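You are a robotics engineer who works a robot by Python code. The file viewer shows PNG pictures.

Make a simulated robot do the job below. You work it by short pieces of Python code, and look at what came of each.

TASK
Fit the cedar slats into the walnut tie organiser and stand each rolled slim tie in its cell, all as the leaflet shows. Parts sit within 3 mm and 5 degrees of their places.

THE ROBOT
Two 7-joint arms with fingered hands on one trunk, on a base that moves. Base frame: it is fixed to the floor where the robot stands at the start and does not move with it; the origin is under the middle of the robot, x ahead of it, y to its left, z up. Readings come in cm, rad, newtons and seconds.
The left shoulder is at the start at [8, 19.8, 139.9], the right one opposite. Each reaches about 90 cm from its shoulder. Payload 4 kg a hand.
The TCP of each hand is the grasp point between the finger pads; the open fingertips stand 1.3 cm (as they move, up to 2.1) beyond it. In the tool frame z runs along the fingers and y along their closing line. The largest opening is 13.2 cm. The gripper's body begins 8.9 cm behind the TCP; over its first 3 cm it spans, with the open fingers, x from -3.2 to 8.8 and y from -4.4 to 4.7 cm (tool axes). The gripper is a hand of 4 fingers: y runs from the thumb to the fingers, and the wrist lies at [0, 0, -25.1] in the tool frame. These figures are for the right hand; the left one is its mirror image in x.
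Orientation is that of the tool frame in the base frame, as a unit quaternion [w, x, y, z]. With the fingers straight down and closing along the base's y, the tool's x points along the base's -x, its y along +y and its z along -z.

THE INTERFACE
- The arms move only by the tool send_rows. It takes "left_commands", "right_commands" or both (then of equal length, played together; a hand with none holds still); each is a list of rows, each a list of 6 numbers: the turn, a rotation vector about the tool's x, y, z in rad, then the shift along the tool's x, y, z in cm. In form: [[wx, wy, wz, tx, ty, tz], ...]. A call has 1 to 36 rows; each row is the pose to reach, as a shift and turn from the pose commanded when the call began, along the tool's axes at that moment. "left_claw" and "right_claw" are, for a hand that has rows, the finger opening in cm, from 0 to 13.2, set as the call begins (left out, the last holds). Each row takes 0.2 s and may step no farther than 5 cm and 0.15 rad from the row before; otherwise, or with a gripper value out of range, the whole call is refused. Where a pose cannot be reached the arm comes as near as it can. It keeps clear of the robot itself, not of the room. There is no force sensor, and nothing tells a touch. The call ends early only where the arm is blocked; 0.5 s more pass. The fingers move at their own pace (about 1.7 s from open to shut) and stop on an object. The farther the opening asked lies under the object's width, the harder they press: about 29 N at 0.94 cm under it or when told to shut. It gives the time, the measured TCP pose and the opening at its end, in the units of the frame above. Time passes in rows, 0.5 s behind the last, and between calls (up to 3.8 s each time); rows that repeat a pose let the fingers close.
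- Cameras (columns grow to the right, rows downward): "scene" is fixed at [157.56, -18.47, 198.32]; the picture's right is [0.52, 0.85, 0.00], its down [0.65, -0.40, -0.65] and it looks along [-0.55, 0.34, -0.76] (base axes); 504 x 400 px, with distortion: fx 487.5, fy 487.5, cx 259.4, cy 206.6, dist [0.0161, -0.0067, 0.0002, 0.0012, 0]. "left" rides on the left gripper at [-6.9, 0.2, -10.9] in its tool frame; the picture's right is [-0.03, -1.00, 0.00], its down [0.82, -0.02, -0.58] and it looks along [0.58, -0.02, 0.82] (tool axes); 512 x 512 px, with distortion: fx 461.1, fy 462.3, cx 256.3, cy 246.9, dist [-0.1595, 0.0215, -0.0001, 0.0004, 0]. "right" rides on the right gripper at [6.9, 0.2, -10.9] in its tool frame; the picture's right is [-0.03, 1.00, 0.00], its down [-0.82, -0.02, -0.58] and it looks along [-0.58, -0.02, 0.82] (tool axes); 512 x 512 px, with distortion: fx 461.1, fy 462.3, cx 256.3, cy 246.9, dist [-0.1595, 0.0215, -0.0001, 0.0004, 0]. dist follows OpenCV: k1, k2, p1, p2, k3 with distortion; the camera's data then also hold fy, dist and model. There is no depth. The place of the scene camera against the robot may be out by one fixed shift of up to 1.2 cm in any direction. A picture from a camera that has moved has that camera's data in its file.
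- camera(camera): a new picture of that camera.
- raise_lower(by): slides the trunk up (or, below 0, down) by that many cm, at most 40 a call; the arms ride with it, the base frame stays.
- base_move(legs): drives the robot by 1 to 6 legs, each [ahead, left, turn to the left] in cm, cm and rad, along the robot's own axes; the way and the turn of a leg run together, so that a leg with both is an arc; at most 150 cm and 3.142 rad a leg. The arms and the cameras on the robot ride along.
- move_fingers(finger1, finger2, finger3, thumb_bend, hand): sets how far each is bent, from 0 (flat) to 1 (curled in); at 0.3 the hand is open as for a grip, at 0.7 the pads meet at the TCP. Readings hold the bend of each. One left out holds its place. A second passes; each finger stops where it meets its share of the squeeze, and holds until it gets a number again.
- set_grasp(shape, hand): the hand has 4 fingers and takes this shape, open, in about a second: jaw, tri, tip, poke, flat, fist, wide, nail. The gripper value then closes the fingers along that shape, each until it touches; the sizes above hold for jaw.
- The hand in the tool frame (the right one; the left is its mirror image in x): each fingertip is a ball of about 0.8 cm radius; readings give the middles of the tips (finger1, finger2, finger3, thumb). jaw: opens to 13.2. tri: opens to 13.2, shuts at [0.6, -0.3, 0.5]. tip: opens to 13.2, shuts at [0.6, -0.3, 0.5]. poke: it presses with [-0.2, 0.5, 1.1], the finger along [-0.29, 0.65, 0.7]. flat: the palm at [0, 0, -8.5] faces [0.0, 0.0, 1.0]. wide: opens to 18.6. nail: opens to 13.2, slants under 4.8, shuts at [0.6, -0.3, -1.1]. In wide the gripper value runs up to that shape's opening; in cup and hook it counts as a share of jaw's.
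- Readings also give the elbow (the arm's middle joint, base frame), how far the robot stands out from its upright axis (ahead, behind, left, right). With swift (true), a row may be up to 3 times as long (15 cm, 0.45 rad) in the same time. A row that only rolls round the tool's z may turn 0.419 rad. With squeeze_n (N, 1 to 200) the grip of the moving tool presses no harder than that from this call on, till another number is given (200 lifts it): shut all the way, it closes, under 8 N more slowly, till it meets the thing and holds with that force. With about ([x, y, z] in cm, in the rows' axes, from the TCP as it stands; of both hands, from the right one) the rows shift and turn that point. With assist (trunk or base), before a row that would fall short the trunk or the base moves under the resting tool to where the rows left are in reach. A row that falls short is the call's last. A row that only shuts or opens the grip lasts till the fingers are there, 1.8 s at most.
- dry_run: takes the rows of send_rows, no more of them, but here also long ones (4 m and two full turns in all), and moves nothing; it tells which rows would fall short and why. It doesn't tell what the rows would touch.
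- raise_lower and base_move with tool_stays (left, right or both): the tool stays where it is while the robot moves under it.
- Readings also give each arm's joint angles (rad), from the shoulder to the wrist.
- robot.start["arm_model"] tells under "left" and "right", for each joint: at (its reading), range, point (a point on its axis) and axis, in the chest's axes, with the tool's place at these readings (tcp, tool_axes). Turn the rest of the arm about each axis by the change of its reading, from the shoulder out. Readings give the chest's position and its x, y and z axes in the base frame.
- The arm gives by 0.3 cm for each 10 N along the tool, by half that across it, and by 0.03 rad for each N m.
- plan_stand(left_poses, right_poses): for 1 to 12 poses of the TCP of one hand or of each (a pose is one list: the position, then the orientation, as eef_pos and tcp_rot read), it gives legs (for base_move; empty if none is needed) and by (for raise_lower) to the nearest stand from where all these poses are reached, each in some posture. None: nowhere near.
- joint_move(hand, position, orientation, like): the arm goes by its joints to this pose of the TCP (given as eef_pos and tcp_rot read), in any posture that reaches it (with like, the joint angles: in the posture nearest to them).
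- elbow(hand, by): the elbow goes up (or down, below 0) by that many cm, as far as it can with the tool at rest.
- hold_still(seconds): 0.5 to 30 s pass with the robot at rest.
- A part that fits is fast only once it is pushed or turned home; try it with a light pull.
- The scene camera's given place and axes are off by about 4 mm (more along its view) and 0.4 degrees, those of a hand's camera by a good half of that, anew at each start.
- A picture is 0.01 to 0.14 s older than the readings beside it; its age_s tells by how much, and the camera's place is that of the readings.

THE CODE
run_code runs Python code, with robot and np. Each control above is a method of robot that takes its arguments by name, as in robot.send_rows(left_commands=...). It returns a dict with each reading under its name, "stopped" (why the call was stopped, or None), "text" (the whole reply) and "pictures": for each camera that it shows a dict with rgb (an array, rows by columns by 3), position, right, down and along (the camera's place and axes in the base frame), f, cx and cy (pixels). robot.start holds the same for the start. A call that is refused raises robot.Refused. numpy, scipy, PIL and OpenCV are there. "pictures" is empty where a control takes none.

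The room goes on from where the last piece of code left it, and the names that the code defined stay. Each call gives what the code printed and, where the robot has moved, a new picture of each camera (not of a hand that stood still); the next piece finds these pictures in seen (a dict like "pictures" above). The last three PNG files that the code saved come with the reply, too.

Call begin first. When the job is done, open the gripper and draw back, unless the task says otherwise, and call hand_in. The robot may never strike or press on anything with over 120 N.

Request:
begin()

```text
The code runs in /workdir/runs/start0.
time: 0.0
left_eef_pos: [34.5, 37.94, 104.09]
left_tcp_rot: [-0.001, 0.0, 1.0, 0.0]
left_opening: 13.16
left_shape: jaw
left_bend: [0.3, 0.3, 0.3, 0.3]
left_fingertips: [[-1.78, 7.48, 0.51], [1.82, 7.47, 0.49], [1.89, -7.39, 0.5], [-1.81, -7.33, 0.51]]
left_joint angles: [0.602, -0.721, 1.515, 1.267, 1.847, 2.861, 2.815]
left_elbow: [10.77, 21.69, 118.17]
right_eef_pos: [38.59, 4.69, 101.79]
right_tcp_rot: [0.0, 0.0, 1.0, 0.0]
right_opening: 13.19
right_shape: jaw
right_bend: [0.3, 0.3, 0.3, 0.3]
right_fingertips: [[1.78, 7.38, 0.55], [-1.79, 7.43, 0.5], [-1.78, -7.45, 0.54], [1.83, -7.37, 0.5]]
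right_joint angles: [-0.674, -0.311, 1.206, 1.152, 1.894, 2.81, 0.998]
right_elbow: [15.96, -13.51, 116.29]
trunk travel left (down, up): [-80.9, 3.1]
robot x, y, heading: [-0.05, -0.47, -0.002]
stands out: [44.5, 27.5, 46.3, 31.2]
chest position: [0.12, 0.11, 139.98]
chest axes: [[1.0, 0.0, -0.0013], [0.0, 1.0, -0.0009], [0.0013, 0.0009, 1.0]]
at 0 s; pictures: scene, right, left
```

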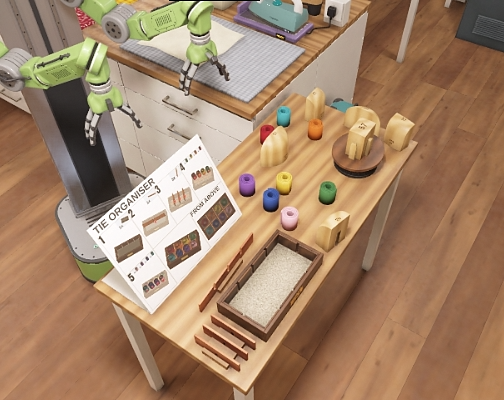

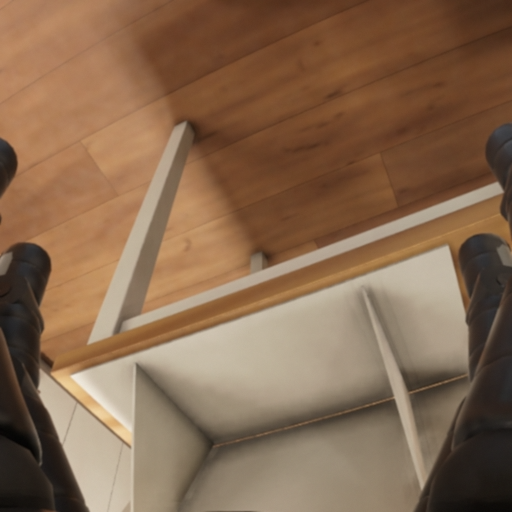

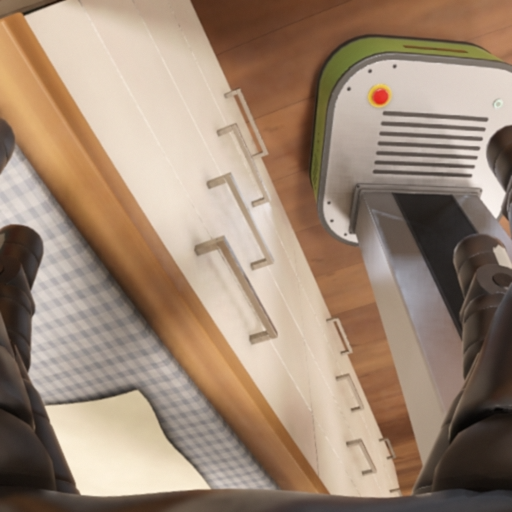

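```python
from PIL import Image
import cv2, json
s=robot.start
print(s.keys())
for k,v in s['pictures'].items():
    print(k,{kk:vv for kk,vv in v.items() if kk!='rgb'})
print(s['arm_model'])
im=Image.fromarray(s['pictures']['scene']['rgb'])
im.resize((1512,1200),Image.LANCZOS).save('scene3.png')
im.crop((80,120,260,320)).resize((1260,1400),Image.LANCZOS).save('leaf.png')
im.crop((180,200,340,380)).resize((1280,1440),Image.LANCZOS).save('box.png')
```

```text
dict_keys(['stopped', 'text', 'time', 'left_eef_pos', 'left_tcp_rot', 'left_opening', 'left_shape', 'left_bend', 'left_fingertips', 'left_joint angles', 'left_elbow', 'right_eef_pos', 'right_tcp_rot', 'right_opening', 'right_shape', 'right_bend', 'right_fingertips', 'right_joint angles', 'right_elbow', 'trunk travel left (down, up)', 'robot x, y, heading', 'stands out', 'chest position', 'chest axes', 'pictures', 'arm_model'])
scene {'position': array([157.56, -18.47, 198.32]), 'right': array([0.5202, 0.854 , 0.    ]), 'down': array([ 0.6519, -0.3971, -0.646 ]), 'along': array([-0.5517,  0.3361, -0.7633]), 'f': 487.5, 'cx': 259.4, 'cy': 206.6, 'fy': 487.5, 'dist': array([ 0.0161, -0.0067,  0.0002,  0.0012,  0.    ]), 'model': 'radial', 'age_s': 0.036}
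right {'position': array([ 31.82,   4.84, 112.81]), 'right': array([2.540e-02, 9.997e-01, 2.000e-04]), 'down': array([ 0.8162, -0.0208,  0.5774]), 'along': array([ 0.5773, -0.0145, -0.8165]), 'f': 461.1, 'cx': 256.3, 'cy': 246.9, 'fy': 462.3, 'dist': array([-1.595e-01,  2.150e-02, -1.000e-04,  4.000e-04,  0.000e+00]), 'model': 'radial', 'age_s': 0.052}
left {'position': array([ 41.46,  38.35, 115.02]), 'right': array([ 0.0256, -0.9997,  0.002 ]), 'down': array([-0.8149, -0.0197,  0.5792]), 'along': array([-0.579 , -0.0165, -0.8152]), 'f': 461.1, 'cx': 256.3, 'cy': 246.9, 'fy': 462.3, 'dist': array([-1.595e-01,  2.150e-02, -1.000e-04,  4.000e-04,  0.000e+00]), 'model': 'radial', 'age_s': 0.037}
{'left': {'at': [0.60196, -0.721, 1.5146, 1.26676, 1.84708, 2.8599, 2.81591], 'range': [[-1.8675, 1.8675], [-1.15192, 2.16421], [-0.45379, 1.65806], [0.03491, 2.56563], [-2.86234, 2.86234], [-2.86234, 2.86234], [-3.00197, 3.00197]], 'point': [[7.81, 19.62, 10.05], [7.82, 19.63, 0.04], [-1.3, 13.36, -12.59], [10.66, 21.58, -21.78], [19.16, 27.42, -20.35], [34.24, 37.78, -10.56], [34.25, 37.79, -17.56]], 'axis': [[-0.0013, -0.0009, 1.0], [0.5663, -0.8242, 0.0], [0.5663, -0.8242, 0.0], [0.5663, -0.8242, 0.0], [-0.7268, -0.4993, -0.4717], [-0.8212, -0.2775, 0.4986], [-0.0016, -0.0009, 1.0]], 'slides': [False, False, False, False, False, False, False], 'tcp': [34.28, 37.8, -35.69], 'tool_axes': [[-1.0, 0.0001, -0.0016], [0.0001, 1.0, 0.0009], [0.0016, 0.0009, -1.0]]}, 'right': {'at': [-0.6744, -0.31067, 1.2062, 1.15244, 1.89403, 2.80963, 0.99763], 'range': [[-1.8675, 1.8675], [-1.15192, 2.16421], [-0.45379, 1.65806], [0.03491, 2.56563], [-2.86234, 2.86234], [-2.86234, 2.86234], [-3.00197, 3.00197]], 'point': [[7.81, -19.88, 10.01], [7.82, -19.88, 0.01], [3.83, -23.07, -15.99], [15.84, -13.47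, -23.65], [23.91, -7.02, -22.35], [38.29, 4.48, -12.8], [38.3, 4.49, -19.8]], 'axis': [[0.0013, 0.0009, -1.0], [0.6244, -0.7811, 0.0001], [0.6244, -0.7811, 0.0001], [0.6244, -0.7811, 0.0001], [0.6932, 0.5543, 0.4606], [0.4705, 0.7282, -0.4984], [0.0017, 0.0012, -1.0]], 'slides': [False, False, False, False, False, False, False], 'tcp': [38.33, 4.51, -37.93], 'tool_axes': [[-1.0, 0.0001, -0.0017], [0.0001, 1.0, 0.0012], [0.0017, 0.0012, -1.0]]}}
at 0 s; pictures: scene3.png, leaf.png, box.png
```

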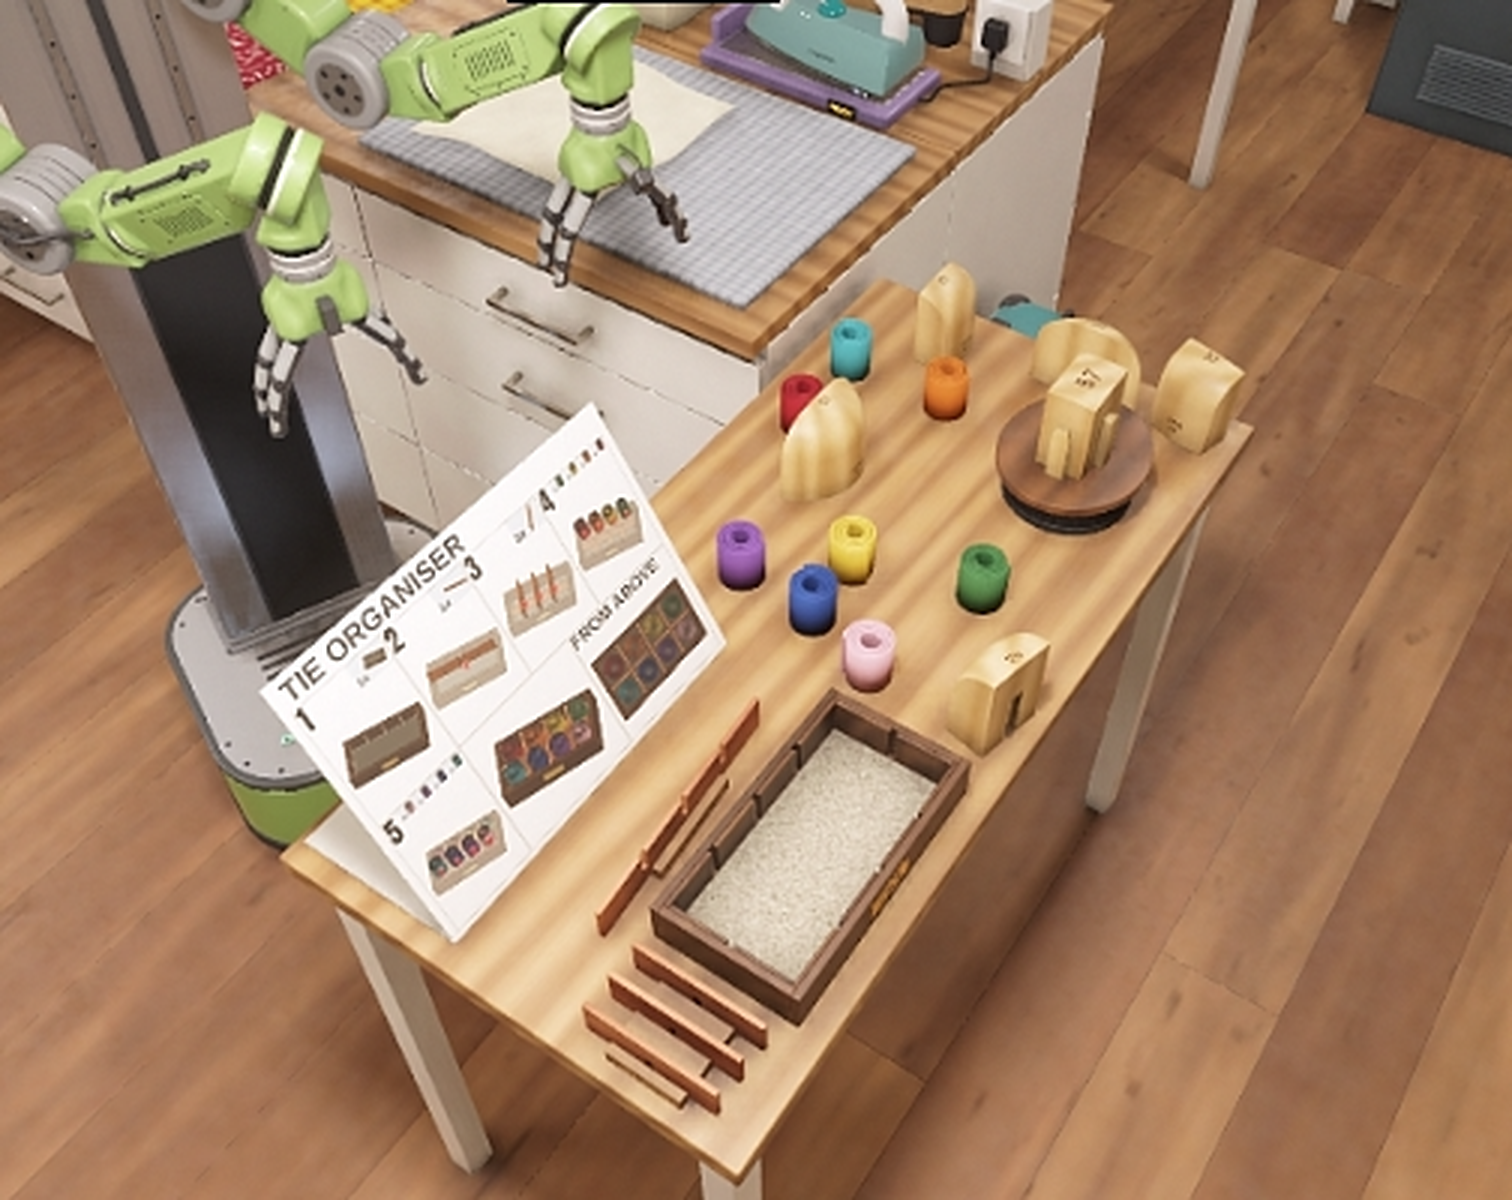

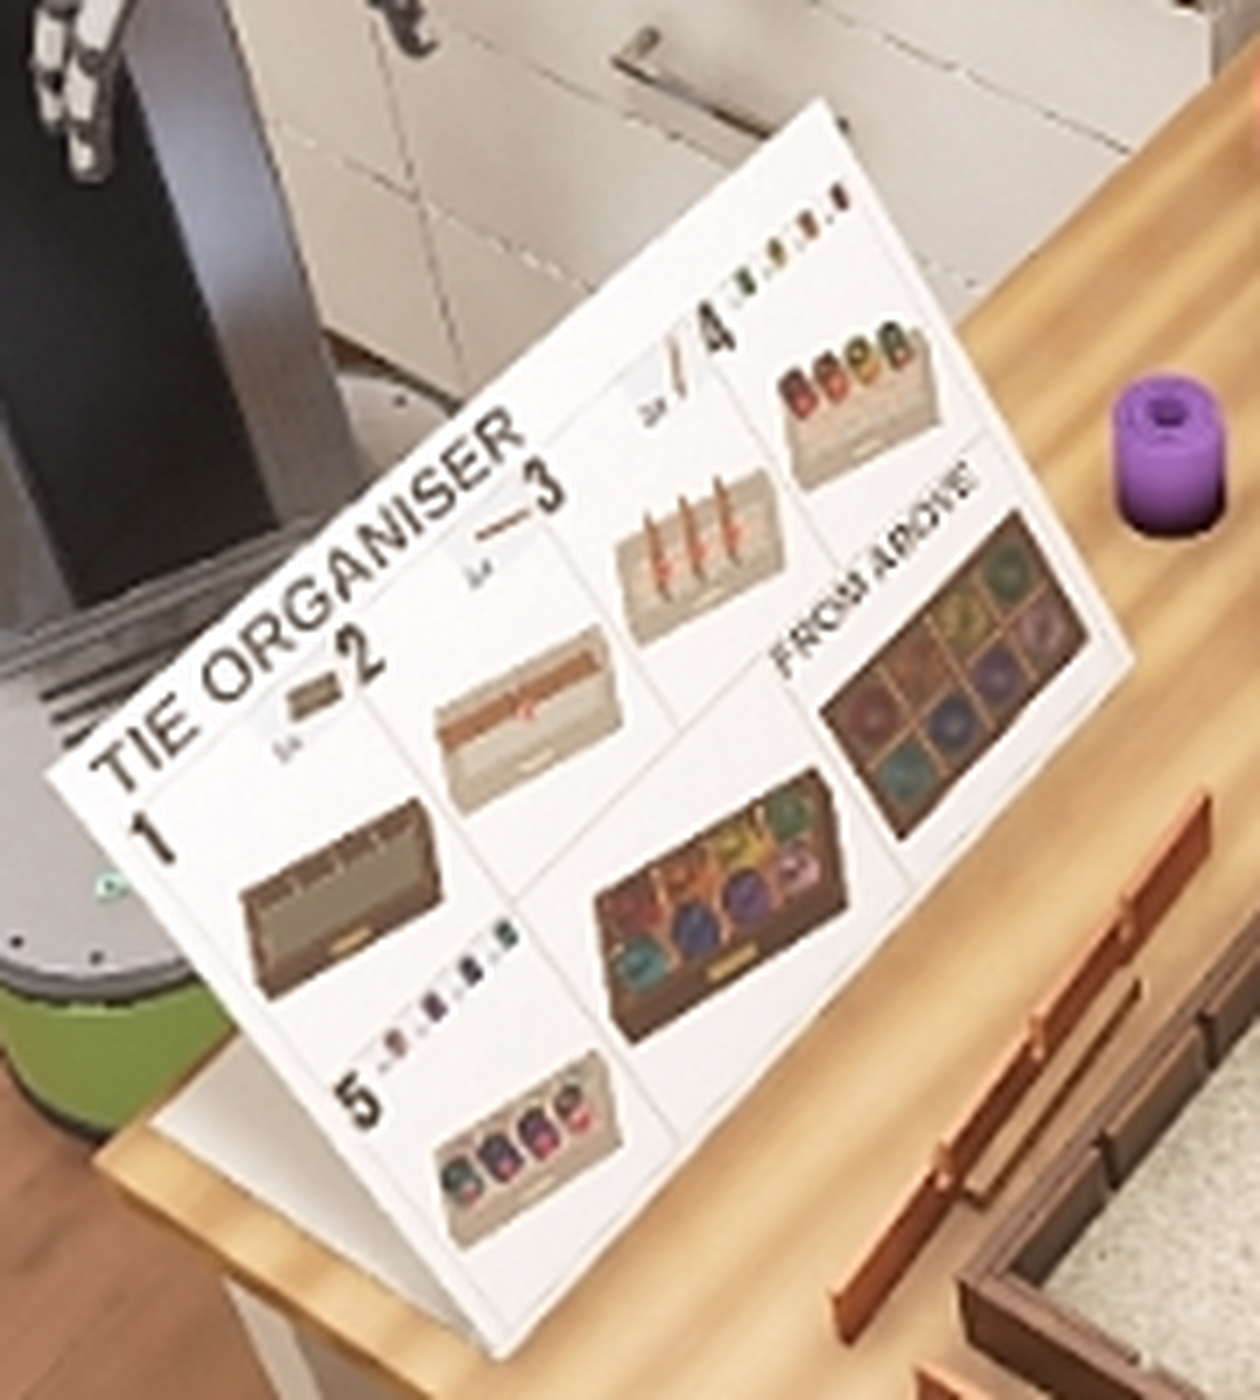

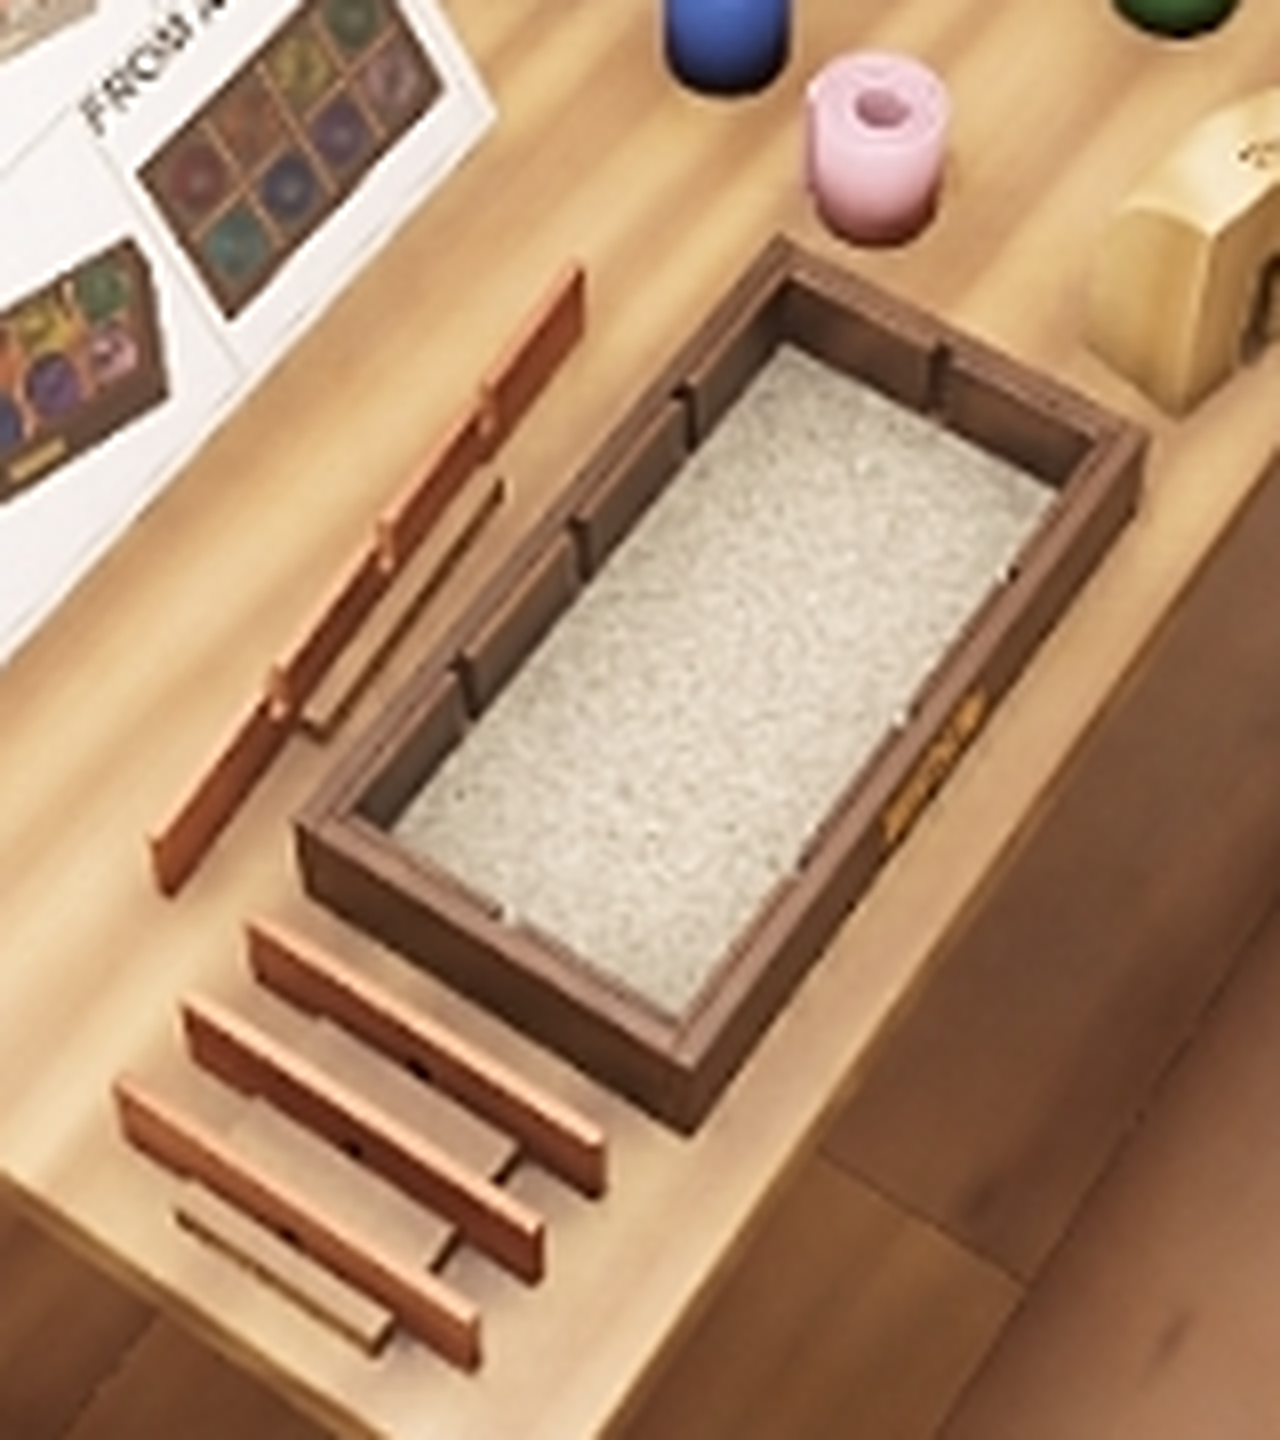

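```python
from scipy.spatial.transform import Rotation as R
from scipy.optimize import least_squares
np.set_printoptions(precision=2,suppress=True,linewidth=160)
def Kmat(p): return np.array([[p['f'],0,p['cx']],[0,p['fy'],p['cy']],[0,0,1.]])
def Rcam(p):
    M=np.array([p['right'],p['down'],p['along']],float)
    u,_,vt=np.linalg.svd(M); return u@vt
def ray(p,uv):
    n=cv2.undistortPointsIter(np.array([[uv]],float),Kmat(p),np.array(p['dist'],float),None,None,(3,50,1e-9))[0,0]
    d=Rcam(p).T@np.array([n[0],n[1],1.]); return d/np.linalg.norm(d)
def onz(p,uv,z):
    d=ray(p,uv);o=np.array(p['position']); return o+d*(z-o[2])/d[2]
def proj(p,X):
    X=np.atleast_2d(np.array(X,float)); c=(X-np.array(p['position']))@Rcam(p).T
    x=c[:,0]/c[:,2];y=c[:,1]/c[:,2];r2=x*x+y*y;k1,k2,p1,p2,k3=p['dist']
    f=1+k1*r2+k2*r2**2+k3*r2**3
    xd=x*f+2*p1*x*y+p2*(r2+2*x*x); yd=y*f+p1*(r2+2*y*y)+2*p2*x*y
    return np.c_[p['f']*xd+p['cx'],p['fy']*yd+p['cy']]
def tri(obs):
    A=np.zeros((3,3));b=np.zeros(3)
    for p,uv in obs:
        d=ray(p,uv);M=np.eye(3)-np.outer(d,d);A+=M;b+=M@np.array(p['position'])
    X=np.linalg.solve(A,b)
    return X,[proj(p,X)[0]-np.array(uv) for p,uv in obs]
P0=s['pictures']; sc=P0['scene']
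print(tri([(sc,(93.3,284.5)),(P0['right'],(51,372))]))
for z in (70,75,80):
    print(z)
    for n,uv in dict(c1=(93.3,284.5),c2=(246,392),c3=(417,142.5),c4=(296,92.5),boxFL=(265.7,340.6),boxBL=(218,310),purple=(247,193),teal=(283.5,124)).items():
        print(n,onz(sc,uv,z))
```

```text
(array([ 72.27, -20.46,  79.67]), [array([ 1.95, -0.04]), array([-4.58, -0.17])])
70
c1 [ 65.02 -21.13  70.  ]
c2 [117.     2.13  70.  ]
c3 [ 68.77 106.99  70.  ]
c4 [18.16 84.84 70.  ]
boxFL [107.62  14.    70.  ]
boxBL [92.32  7.1  70.  ]
purple [57.16 37.56 70.  ]
teal [32.67 68.95 70.  ]
75
c1 [ 68.63 -21.03  75.  ]
c2 [118.58   1.32  75.  ]
c3 [ 72.23 102.1   75.  ]
c4 [23.59 80.81 75.  ]
boxFL [109.56  12.74  75.  ]
boxBL [94.86  6.1  75.  ]
purple [61.07 35.38 75.  ]
teal [37.54 65.54 75.  ]
80
c1 [ 72.23 -20.93  80.  ]
c2 [120.16   0.52  80.  ]
c3 [75.69 97.21 80.  ]
c4 [29.02 76.79 80.  ]
boxFL [111.51  11.47  80.  ]
boxBL [97.4   5.11 80.  ]
purple [64.98 33.2  80.  ]
teal [42.41 62.14 80.  ]
at 0 s; pictures: none, as the robot has not moved
```

```python
ST={'r':s}
def q2R(q): return R.from_quat([q[1],q[2],q[3],q[0]]).as_matrix()
def R2q(M):
    q=R.from_matrix(M).as_quat(); return [q[3],q[0],q[1],q[2]]
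def upd(r):
    ST['r']=r
    if r.get('stopped'): print('STOPPED:',r['stopped'])
    return r
def pose(h):
    r=ST['r']; return np.array(r[h+'_eef_pos'],float),q2R(r[h+'_tcp_rot'])
def Rz(a): return R.from_euler('z',a,degrees=True).as_matrix()
def Ry(a): return R.from_euler('y',a,degrees=True).as_matrix()
def Rx(a): return R.from_euler('x',a,degrees=True).as_matrix()
DOWN=np.diag([-1.,1,-1])
def mkrows(p0,R0,wps,step=3.,astep=0.12):
    rows=[];pp,RR=p0,R0
    for p1,R1 in wps:
        p1=np.array(p1,float)
        rv=R.from_matrix(RR.T@R1).as_rotvec()
        n=max(1,int(np.ceil(max(np.linalg.norm(p1-pp)/step,np.linalg.norm(rv)/astep))))
        for i in range(1,n+1):
            p=pp+(p1-pp)*i/n; M=RR@R.from_rotvec(rv*i/n).as_matrix()
            rows.append((p,M))
        pp,RR=p1,R1
    return rows
def rel(p0,R0,rows):
    return [list(map(float,np.r_[R.from_matrix(R0.T@M).as_rotvec(),R0.T@(p-p0)])) for p,M in rows]
def go(h,pos=None,Rm=None,claw=None,step=3.,astep=0.12,hold=0,via=(),**kw):
    p0,R0=pose(h)
    pos=p0 if pos is None else np.array(pos,float); Rm=R0 if Rm is None else Rm
    rows=mkrows(p0,R0,list(via)+[(pos,Rm)],step,astep)+[(pos,Rm)]*hold
    while rows:
        ch,rows=rows[:36],rows[36:]
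        a={h+'_commands':rel(p0,R0,ch)}
        if claw is not None: a[h+'_claw']=claw; claw=None
        r=upd(robot.send_rows(**a,**kw))
        if r.get('stopped'): break
        p0,R0=ch[-1]
    p,M=pose(h)
    print(h,'at',p,'err',p-pos,'ang',np.round(np.degrees(np.linalg.norm(R.from_matrix(M.T@Rm).as_rotvec())),2),'open',r[h+'_opening'])
    return r
def dry(h,pos,Rm,via=()):
    p0,R0=pose(h)
    rows=mkrows(p0,R0,list(via)+[(np.array(pos,float),Rm)],8,0.3)
    r=robot.dry_run(**{h+'_commands':rel(p0,R0,rows)}); return r['text']
def cam(c):
    r=robot.camera(camera=c); return r['pictures'][c]
def save(p,name,box=None,k=2):
    im=Image.fromarray(p['rgb'])
    if box: im=im.crop(box)
    im.resize((int(im.width*k),int(im.height*k)),Image.LANCZOS).save(name)
print(dry('right',[35,-25,115],Rz(-50)@Ry(-25)@DOWN))
```

```text
every row is in reach
right fingertips at the last pose, as now bent (base frame): [[39.6, -19.3, 113.9], [41.7, -21.8, 115.4], [30.4, -31.3, 115.4], [28.3, -28.8, 113.9]]
at 0 s; pictures: scene
```

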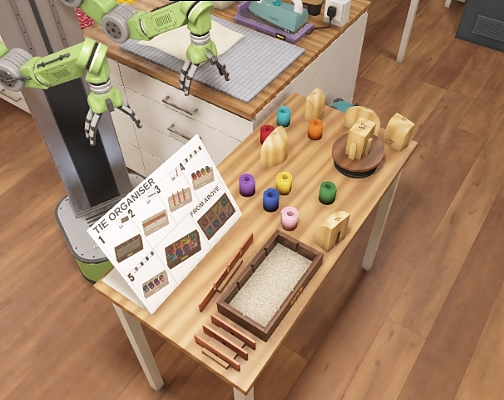

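```python
r=go('right',[33,-22,116],Rz(-25)@Ry(-25)@DOWN)
a=cam('right'); save(a,'a.png',k=1.5)
r=go('right',[30,-25,116],Rz(-75)@Ry(-20)@DOWN)
b=cam('right'); save(b,'b.png',k=1.5)
print(r['text'])
```

```text
right at [ 32.79 -22.03 116.09] err [-0.21 -0.03  0.09] ang 0.35 open 13.19
right at [ 32.41 -22.68 115.83] err [ 2.41  2.32 -0.17] ang 40.77 open 13.19
time: 3.5
left_eef_pos: [34.52, 38.03, 104.08]
left_tcp_rot: [-0.001, 0.0, 1.0, -0.001]
left_opening: 13.16
left_shape: jaw
left_bend: [0.3, 0.3, 0.3, 0.3]
left_fingertips: [[-1.78, 7.48, 0.51], [1.82, 7.47, 0.49], [1.89, -7.39, 0.5], [-1.81, -7.33, 0.51]]
left_joint angles: [0.602, -0.703, 1.475, 1.285, 1.859, 2.848, 2.827]
left_elbow: [10.86, 21.62, 118.19]
right_eef_pos: [32.41, -22.68, 115.83]
right_tcp_rot: [0.202, 0.29, 0.934, -0.06]
right_opening: 13.19
right_shape: jaw
right_bend: [0.3, 0.3, 0.3, 0.3]
right_fingertips: [[1.78, 7.38, 0.55], [-1.79, 7.43, 0.5], [-1.78, -7.45, 0.54], [1.83, -7.37, 0.5]]
right_joint angles: [-0.178, -1.166, 1.449, 2.114, 1.529, 2.848, 0.864]
right_elbow: [0.8, -21.44, 118.84]
right hand out of reach, approached as far as the arm can: row 2 (row 2: joint 2, 6 at its end (1 is at the shoulder); short by 0.3 cm and 0.052 rad)
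right joints allow a turn about the tool's z of: [2.094, -3.84]
trunk travel left (down, up): [-81.5, 2.5]
robot x, y, heading: [-0.05, -0.47, -0.002]
stands out: [44.0, 27.5, 46.3, 31.1]
chest position: [0.07, -0.06, 140.63]
chest axes: [[1.0, 0.0, -0.0006], [0.0, 1.0, -0.0003], [0.0006, 0.0003, 1.0]]
at 4 s; pictures: scene, right, a.png, b.png
```

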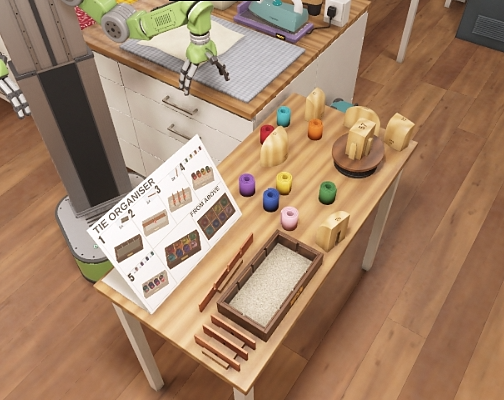

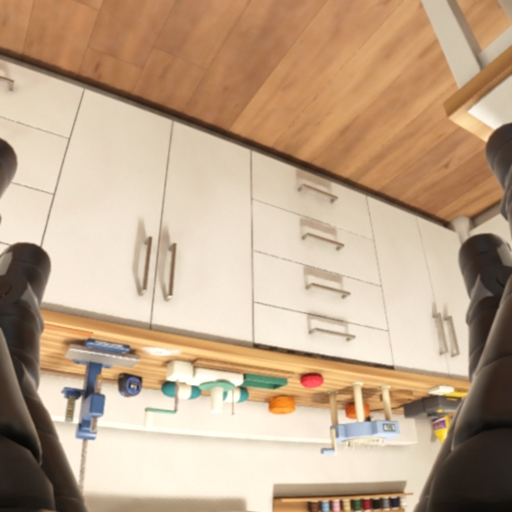

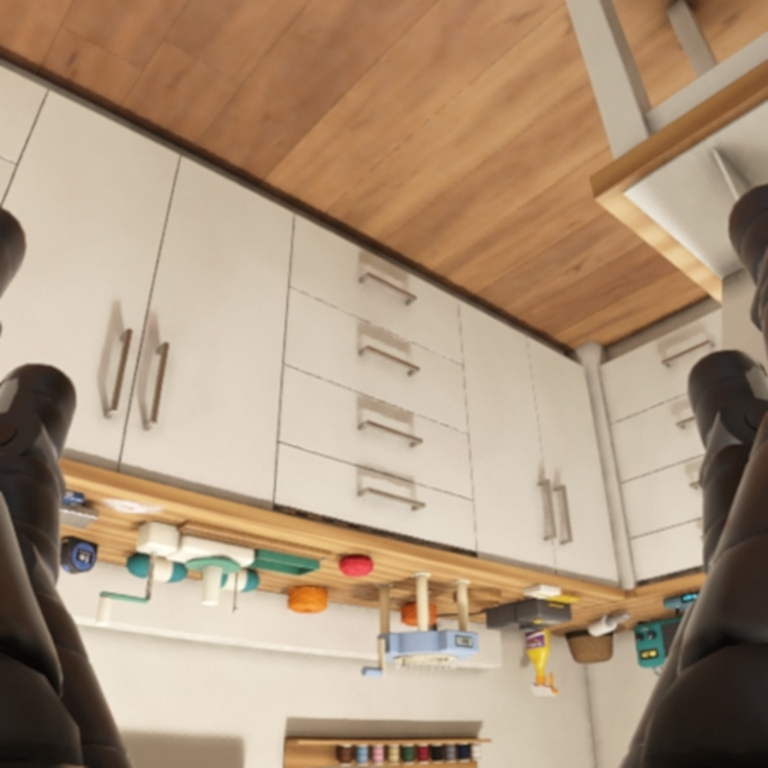

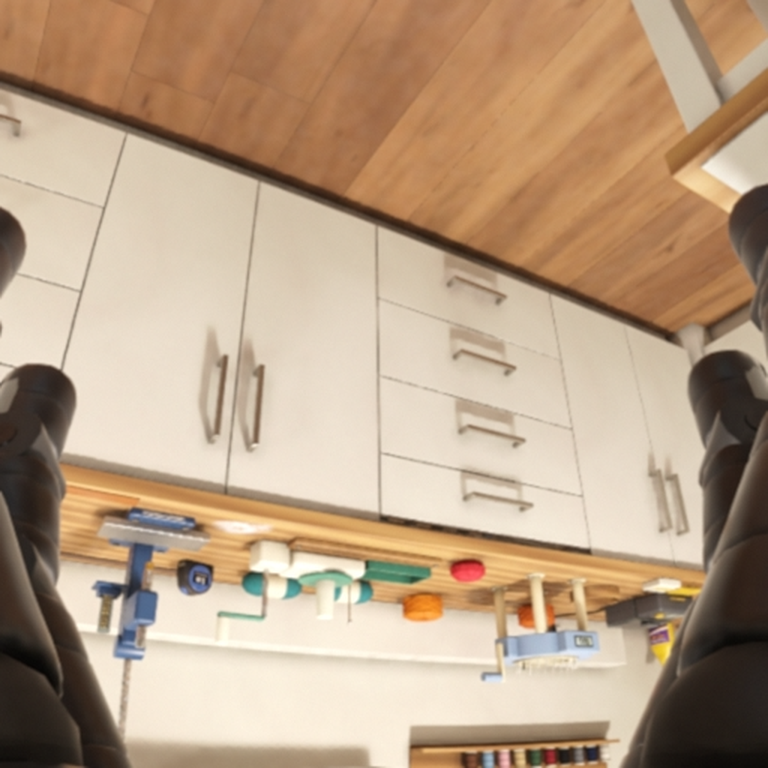

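```python
for uv in [(0,75),(350,200),(550,285),(672,332)]: print('b',onz(b,np.array(uv)/1.5,0))
for uv in [(0,50),(295,195),(572,348),(600,348),(715,295),(680,5)]: print('a',onz(a,np.array(uv)/1.5,0))
print(tri([(a,np.array((594,197))/1.5),(b,np.array((672,175))/1.5),(P0['right'],(51,372)),(sc,(93.3,284.5))]))
# scene floor landmarks
for n,uv in dict(legFL=(243,400),legBL=(158,388),legFR=(366,269),leg_other=(400,62),appl=(456,37),appl2=(504,52),isl=(348,100),imgBR=(504,400),imgR=(504,200),imgBL=(0,400)).items(): print(n,onz(sc,uv,0))
for z in (88,90,92): print(onz(sc,(252,116),z),onz(sc,(83,32),z),onz(sc,(370,2),z))
```

```text
b [  45.4  -130.22    0.  ]
b [122.13 -95.63   0.  ]
b [184.82 -69.96   0.  ]
b [233.5  -46.79   0.  ]
a [  60.56 -123.11    0.  ]
a [127.51 -91.85   0.  ]
a [232.43 -46.15   0.  ]
a [236.92 -37.22   0.  ]
a [221.48   2.81   0.  ]
a [114.28   3.86   0.  ]
(array([ 72.15, -20.1 ,  79.67]), [array([-2.02,  1.73]), array([-2.41,  0.54]), array([-1.99, -0.78]), array([ 3.07, -0.95])])
legFL [96.97 10.75  0.  ]
legBL [ 74.96 -16.24   0.  ]
legFR [74.36 92.13  0.  ]
leg_other [-48.65 223.73   0.  ]
appl [-51.5  281.46   0.  ]
appl2 [-18.93 295.87   0.  ]
isl [-33.56 165.63   0.  ]
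imgBR [150.57  99.38   0.  ]
imgR [ 78.48 183.29   0.  ]
imgBL [ 46.53 -71.72   0.  ]
[40.82 49.59 88.  ] [-43.9   16.64  88.  ] [ -0.57 137.    88.  ]
[42.94 48.35 90.  ] [-40.25  16.    90.  ] [  2.29 134.18  90.  ]
[45.06 47.12 92.  ] [-36.59  15.37  92.  ] [  5.16 131.36  92.  ]
at 4 s; pictures: none, as the robot has not moved
```

```python
TH=24.2
E1=np.array([np.cos(np.radians(TH)),np.sin(np.radians(TH)),0]);E2=np.array([-E1[1],E1[0],0])
def room(X): X=np.array(X); return np.array([X@E1,X@E2,X[2]])
def W(a,b,z=0): return a*E1+b*E2+np.array([0,0,z])
bl=onz(sc,(151.5,313.5),79.7);br=onz(sc,(241.5,216.5),79.7);print(room(bl),room(br))
for z in (100,105,110,115): print(z,room(onz(sc,(87,231),z)),room(onz(sc,(197,134),z)))
print(dry('right',[30,-15,106],DOWN));print(dry('left',[30,15,106],DOWN))
```

```text
[ 76.72 -46.08  79.7 ] [77.02 -5.18 79.7 ]
100 [ 57.63 -44.2  100.  ] [ 57.25   0.21 100.  ]
105 [ 61.63 -46.09 105.  ] [ 61.26  -3.94 105.  ]
110 [ 65.62 -47.98 110.  ] [ 65.27  -8.09 110.  ]
115 [ 69.61 -49.88 115.  ] [ 69.29 -12.24 115.  ]
right hand would fall short: row 1, 2, 3 (row 1: joint 2, 6 at its end (1 is at the shoulder); short by 2.0 cm and 0.122 rad; no clear posture reaches the last pose from here; it does with the base -7.1 cm ahead and 7.1 to the left; it does with the tool turned by [0.262, 0.0, 0.0] rad about the base axes; with assist the robot looks for a place from which the rows are in reach)
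right fingertips at the last pose, as now bent (base frame): [[28.2, -7.6, 105.7], [31.8, -7.6, 105.7], [31.8, -22.4, 105.6], [28.2, -22.4, 105.6]]
left hand would fall short: row 1, 2, 3 (row 1: the arm would meet the robot's body; short by 7.2 cm and 0.0 rad; no clear posture reaches the last pose from here; it does with the base 0.0 cm ahead and 10.0 to the left; it does with the tool turned by [-0.262, 0.0, 0.0] rad about the base axes; with assist the robot looks for a place from which the rows are in reach)
left fingertips at the last pose, as now bent (base frame): [[31.7, 22.3, 105.5], [28.1, 22.3, 105.5], [28.1, 7.5, 105.5], [31.7, 7.5, 105.5]]
at 4 s; pictures: scene
```

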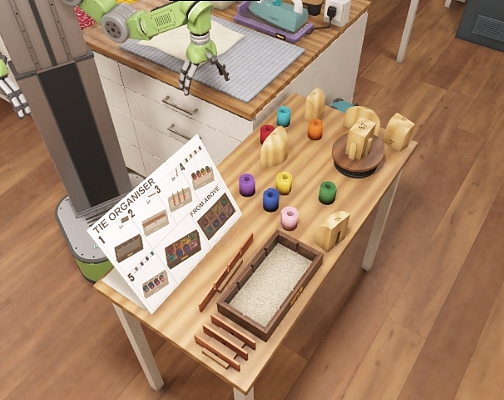

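```python
print(dry('left',[37,20,116],Ry(-25)@Rz(-179.9)@DOWN,via=[(np.array([36,30,108]),Ry(-10)@Rz(-90)@DOWN)]))
print(dry('right',[37,-20,116],Ry(-25)@DOWN))
```

```text
left hand would fall short: row 1, 2, 3, 4, 5, 6, 7, 8, 9, 10, 11, 12 (row 1: the arm would meet the robot's body; short by 0.7 cm and 0.122 rad; another posture of the arm reaches the last pose; with assist the robot looks for a place from which the rows are in reach)
left fingertips at the last pose, as now bent (base frame): [[35.5, 12.4, 114.8], [38.8, 12.4, 116.3], [38.7, 27.2, 116.3], [35.5, 27.2, 114.8]]
every row is in reach
right fingertips at the last pose, as now bent (base frame): [[35.6, -12.6, 114.9], [38.8, -12.6, 116.5], [38.9, -27.4, 116.4], [35.6, -27.4, 114.9]]
at 4 s; pictures: scene
```

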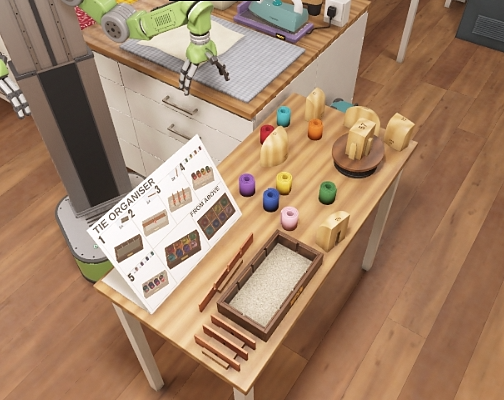

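```python
r=go('right',[37,-20,116],Ry(-25)@DOWN)
print(dry('left',[39,22,116],Ry(-25)@DOWN,via=[(np.array([40,34,112]),Ry(-25)@DOWN)]))
print(dry('left',[39,22,116],Ry(-25)@Rz(-179.9)@DOWN,via=[(np.array([40,34,112]),Ry(-25)@DOWN),(np.array([40,34,114]),Ry(-25)@Rz(-90)@DOWN),(np.array([40,34,116]),Ry(-25)@Rz(-179.9)@DOWN)]))
```

```text
right at [ 37.01 -20.08 116.16] err [ 0.01 -0.08  0.16] ang 0.24 open 13.19
left hand would fall short: row 3, 4 (row 3: joint 6, 7 at its end (1 is at the shoulder); short by 5.8 cm and 0.0 rad; another posture of the arm reaches the last pose; with assist the robot looks for a place from which the rows are in reach)
left fingertips at the last pose, as now bent (base frame): [[40.7, 29.3, 116.2], [37.5, 29.3, 114.7], [37.5, 14.5, 114.6], [40.7, 14.5, 116.2]]
left hand would fall short: row 15, 16 (row 15: the arm would meet the robot's body; short by 4.0 cm and 0.0 rad; another posture of the arm reaches the last pose; with assist the robot looks for a place from which the rows are in reach)
left fingertips at the last pose, as now bent (base frame): [[37.5, 14.5, 114.7], [40.7, 14.5, 116.2], [40.7, 29.3, 116.2], [37.5, 29.3, 114.7]]
at 6 s; pictures: scene, right
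```

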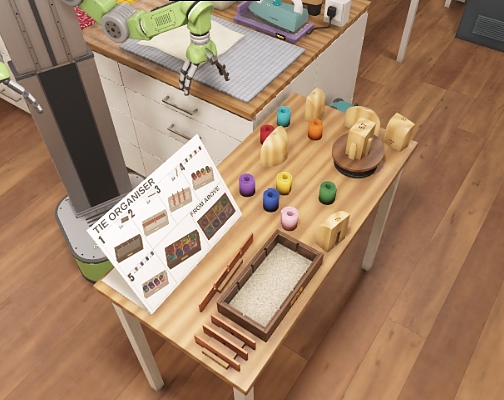

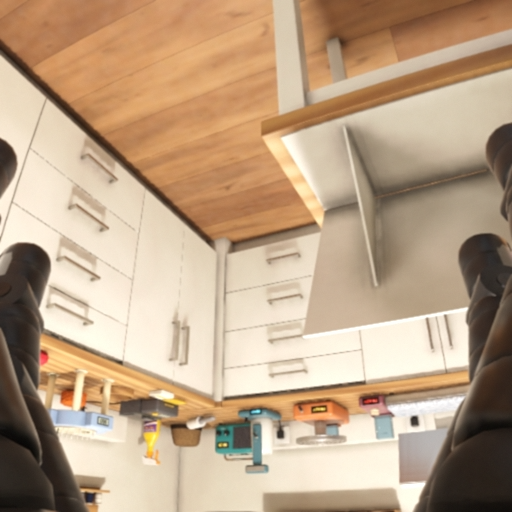

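```python
print(ST['r']['right_joint angles'])
RL=Ry(-25)@Rz(-179.9)@DOWN
via=[(np.array([40,34,112]),Ry(-25)@DOWN),(np.array([41,32,114]),Ry(-25)@Rz(-90)@DOWN)]
print(dry('left',[42,28,116],RL,via=via))
print(dry('left',[42,20,116],RL,via=via))
```

```text
[0.023, -0.983, 1.41, 2.035, 1.976, 2.735, 0.374]
every row is in reach
left fingertips at the last pose, as now bent (base frame): [[40.5, 20.5, 114.7], [43.7, 20.5, 116.2], [43.7, 35.3, 116.2], [40.5, 35.3, 114.7]]
left hand would fall short: row 12, 13, 14 (row 12: the arm would meet the robot's body; short by 1.1 cm and 0.122 rad; another posture of the arm reaches the last pose; with assist the robot looks for a place from which the rows are in reach)
left fingertips at the last pose, as now bent (base frame): [[40.5, 12.5, 114.7], [43.7, 12.5, 116.2], [43.7, 27.3, 116.2], [40.5, 27.3, 114.7]]
at 6 s; pictures: scene
```

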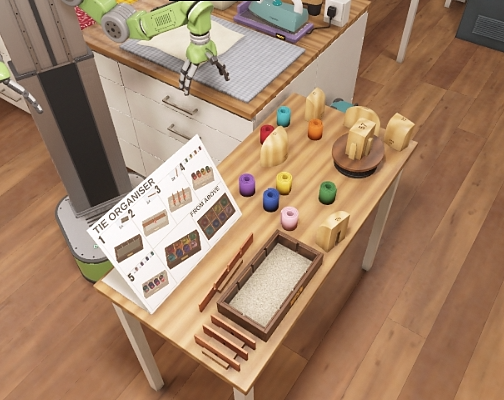

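```python
r=go('left',[42,28,116],RL,via=via)
print(r['text'])
print(dry('left',[38,20,116],RL))
```

```text
STOPPED: stopped in row 24 (left hand): the arm was blocked (arm near the robot's body); the commanded pose is now the measured one
left at [ 41.38  30.7  114.33] err [-0.62  2.7  -1.67] ang 62.15 open 13.16
time: 10.9
left_eef_pos: [41.38, 30.7, 114.33]
left_tcp_rot: [0.111, 0.836, 0.505, 0.185]
left_opening: 13.16
left_shape: jaw
left_bend: [0.3, 0.3, 0.3, 0.3]
left_fingertips: [[-1.78, 7.48, 0.51], [1.82, 7.47, 0.49], [1.89, -7.39, 0.5], [-1.81, -7.33, 0.51]]
left_joint angles: [0.449, -0.744, 1.422, 1.728, 2.225, 2.665, 1.211]
left_elbow: [9.93, 20.58, 117.27]
right_eef_pos: [37.0, -20.08, 116.15]
right_tcp_rot: [0.217, -0.002, 0.976, 0.0]
right_opening: 13.19
right_shape: jaw
right_bend: [0.3, 0.3, 0.3, 0.3]
right_fingertips: [[1.78, 7.38, 0.55], [-1.79, 7.43, 0.5], [-1.78, -7.45, 0.54], [1.83, -7.37, 0.5]]
right_joint angles: [0.023, -0.995, 1.433, 2.025, 1.967, 2.742, 0.367]
right_elbow: [4.23, -19.55, 117.6]
left joints allow a turn about the tool's z of: [0.0, -1.92]
trunk travel left (down, up): [-81.1, 2.9]
robot x, y, heading: [-0.05, -0.47, -0.002]
stands out: [49.6, 27.5, 37.0, 28.4]
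chest position: [0.05, -0.01, 140.25]
chest axes: [[1.0, 0.0, -0.0007], [0.0, 1.0, -0.0003], [0.0007, 0.0003, 1.0]]
stopped in row 24 (left hand): the arm was blocked (arm near the robot's body); the commanded pose is now the measured one
left hand would fall short: row 2, 3, 4 (row 2: the arm would meet the robot's body; short by 2.7 cm and 0.262 rad; another posture of the arm reaches the last pose; with assist the robot looks for a place from which the rows are in reach)
left fingertips at the last pose, as now bent (base frame): [[36.5, 12.6, 115.0], [39.7, 12.6, 116.5], [39.7, 27.4, 116.5], [36.4, 27.4, 114.9]]
at 11 s; pictures: scene, left
```

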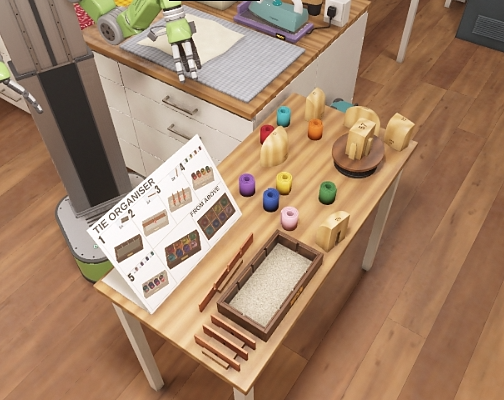

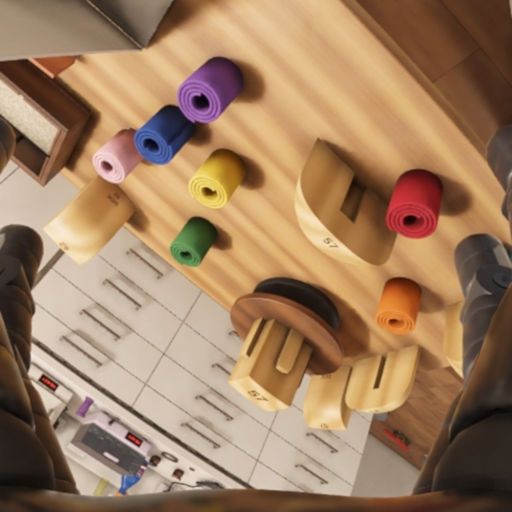

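```python
p,M=pose('left')
print(dry('left',[41,20,116],M))
print(dry('left',[39,18,116],RL,via=[(np.array([42,18,116]),M)]))
print(dry('left',[45,18,116],RL,via=[(np.array([47,18,116]),M)]))
```

```text
left hand would fall short: row 1, 2 (row 1: the arm would meet the robot's body; short by 0.7 cm and 0.0 rad; another posture of the arm reaches the last pose; with assist the robot looks for a place from which the rows are in reach)
left fingertips at the last pose, as now bent (base frame): [[46.2, 14.9, 118.1], [47.8, 18.1, 118.8], [35.9, 25.0, 113.3], [34.4, 21.8, 112.6]]
left hand would fall short: row 2, 3, 4, 5, 6 (row 2: the arm would meet the robot's body; short by 6.3 cm and 0.0 rad; another posture of the arm reaches the last pose; with assist the robot looks for a place from which the rows are in reach)
left fingertips at the last pose, as now bent (base frame): [[37.5, 10.6, 115.0], [40.7, 10.6, 116.5], [40.7, 25.4, 116.5], [37.4, 25.4, 114.9]]
every row is in reach
left fingertips at the last pose, as now bent (base frame): [[43.5, 10.6, 115.0], [46.7, 10.6, 116.5], [46.7, 25.4, 116.5], [43.4, 25.4, 115.0]]
at 11 s; pictures: scene
```

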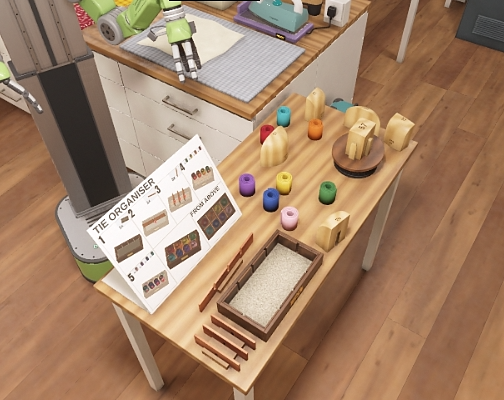

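```python
r=go('left',[45,18,116],RL,via=[(np.array([47,28,116]),M),(np.array([47,18,116]),M)])
print(r['left_joint angles'],r['stands out'])
print(dry('left',[38,18,116],RL))
```

```text
left at [ 44.88  17.97 116.26] err [-0.12 -0.03  0.26] ang 0.33 open 13.16
[-0.07, -0.768, 1.578, 1.587, 2.068, 2.571, 0.585] [47.9, 27.5, 27.5, 28.4]
every row is in reach
left fingertips at the last pose, as now bent (base frame): [[36.5, 10.6, 114.7], [39.8, 10.6, 116.2], [39.8, 25.4, 116.2], [36.6, 25.4, 114.6]]
at 15 s; pictures: scene, left
```

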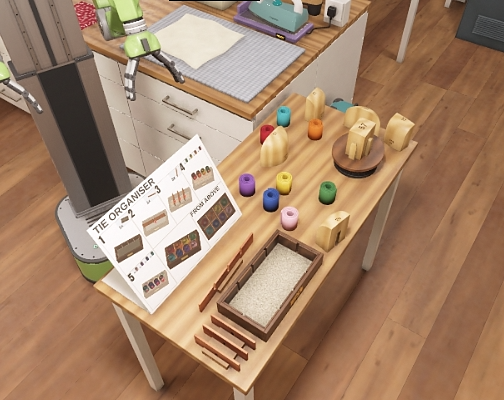

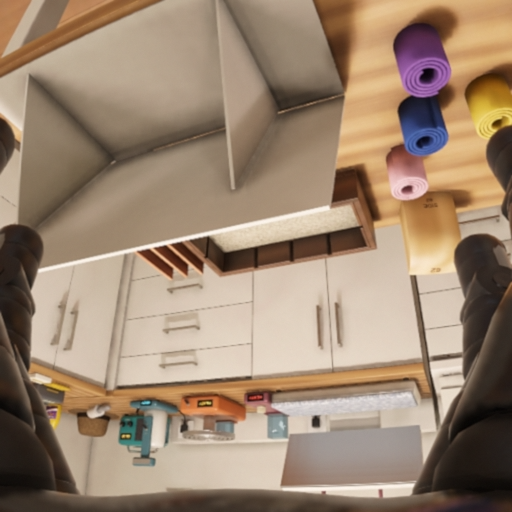

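```python
r=go('left',[38,18,116],RL)
for v in (100,150,200,250,300,400): print(v,room(onz(sc,(0,v),0)))
Rl=Rz(-100)@Ry(-5)@DOWN
print(dry('right',[45,-30,108],Rl,via=[(np.array([45,-25,112]),Ry(-15)@DOWN)]))
```

```text
left at [ 38.03  18.01 115.91] err [ 0.03  0.01 -0.09] ang 0.43 open 13.16
100 [-149.74   36.34    0.  ]
150 [-109.65    6.49    0.  ]
200 [-76.53 -18.13  -0.  ]
250 [-48.72 -38.78   0.  ]
300 [-25.05 -56.32   0.  ]
400 [ 13.04 -84.49   0.  ]
right hand would fall short: row 1, 2, 3, 4 (row 1: the arm would meet the robot's body; short by 0.3 cm and 0.0 rad; another posture of the arm reaches the last pose; with assist the robot looks for a place from which the rows are in reach)
right fingertips at the last pose, as now bent (base frame): [[52.7, -29.5, 107.3], [52.1, -33.0, 107.6], [37.5, -30.5, 107.6], [38.1, -26.9, 107.3]]
at 16 s; pictures: scene, left
```

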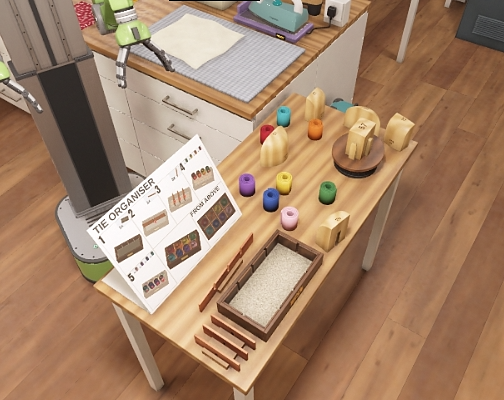

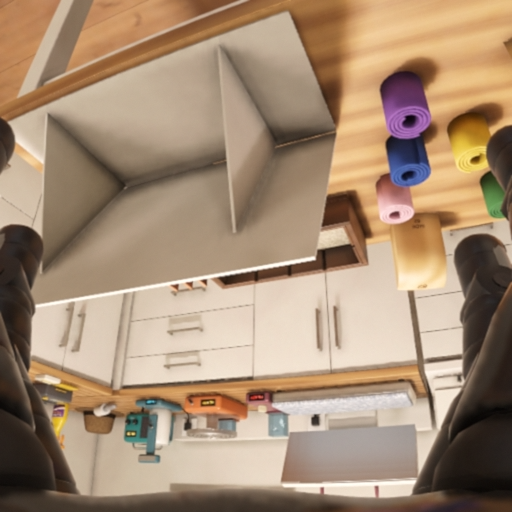

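```python
def basepose():
    x,y,h=ST['r']['robot x, y, heading']; return np.array([x,y,0.]),h
def drive_to(a,b):
    p,h=basepose(); d=Rz(-np.degrees(h))@(W(a,b)-p)
    r=upd(robot.base_move(legs=[[float(d[0]),float(d[1]),0.]])); p,h=basepose(); print('base',room(p),np.degrees(h)-TH); return r
def turn_to(hr):
    p,h=basepose(); d=(np.radians(hr+TH)-h+np.pi)%(2*np.pi)-np.pi
    r=upd(robot.base_move(legs=[[0.,0.,float(d)]])); p,h=basepose(); print('base',room(p),np.degrees(h)-TH); return r
r=drive_to(3,-22)
r=turn_to(-90)
print(r['text'])
```

```text
base [  3.2  -21.72   0.  ] -24.2
base [  2.78 -21.61   0.  ] -90.6631042351755
time: 21.4
left_eef_pos: [43.38, -46.42, 115.89]
left_tcp_rot: [0.122, 0.814, -0.538, 0.182]
left_opening: 13.16
left_shape: jaw
left_bend: [0.3, 0.3, 0.3, 0.3]
left_fingertips: [[-1.78, 7.48, 0.51], [1.82, 7.47, 0.49], [1.89, -7.39, 0.5], [-1.81, -7.33, 0.51]]
left_joint angles: [-0.087, -1.019, 1.511, 1.943, 1.993, 2.655, 0.522]
left_elbow: [31.87, -15.28, 118.04]
right_eef_pos: [7.7, -60.36, 116.05]
right_tcp_rot: [0.181, 0.536, 0.816, -0.118]
right_opening: 13.19
right_shape: jaw
right_bend: [0.3, 0.3, 0.3, 0.3]
right_fingertips: [[1.78, 7.38, 0.55], [-1.79, 7.43, 0.5], [-1.78, -7.45, 0.54], [1.83, -7.37, 0.5]]
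right_joint angles: [0.024, -1.012, 1.47, 2.011, 1.958, 2.754, 0.354]
right_elbow: [-4.62, -30.3, 117.3]
trunk travel left (down, up): [-80.6, 3.4]
robot x, y, heading: [11.39, -18.57, -1.16]
stands out: [41.1, 27.5, 27.5, 28.5]
chest position: [11.75, -18.63, 139.72]
chest axes: [[0.3942, -0.919, -0.0004], [0.919, 0.3942, 0.0003], [-0.0001, -0.0005, 1.0]]
at 21 s; pictures: scene, right, left
```

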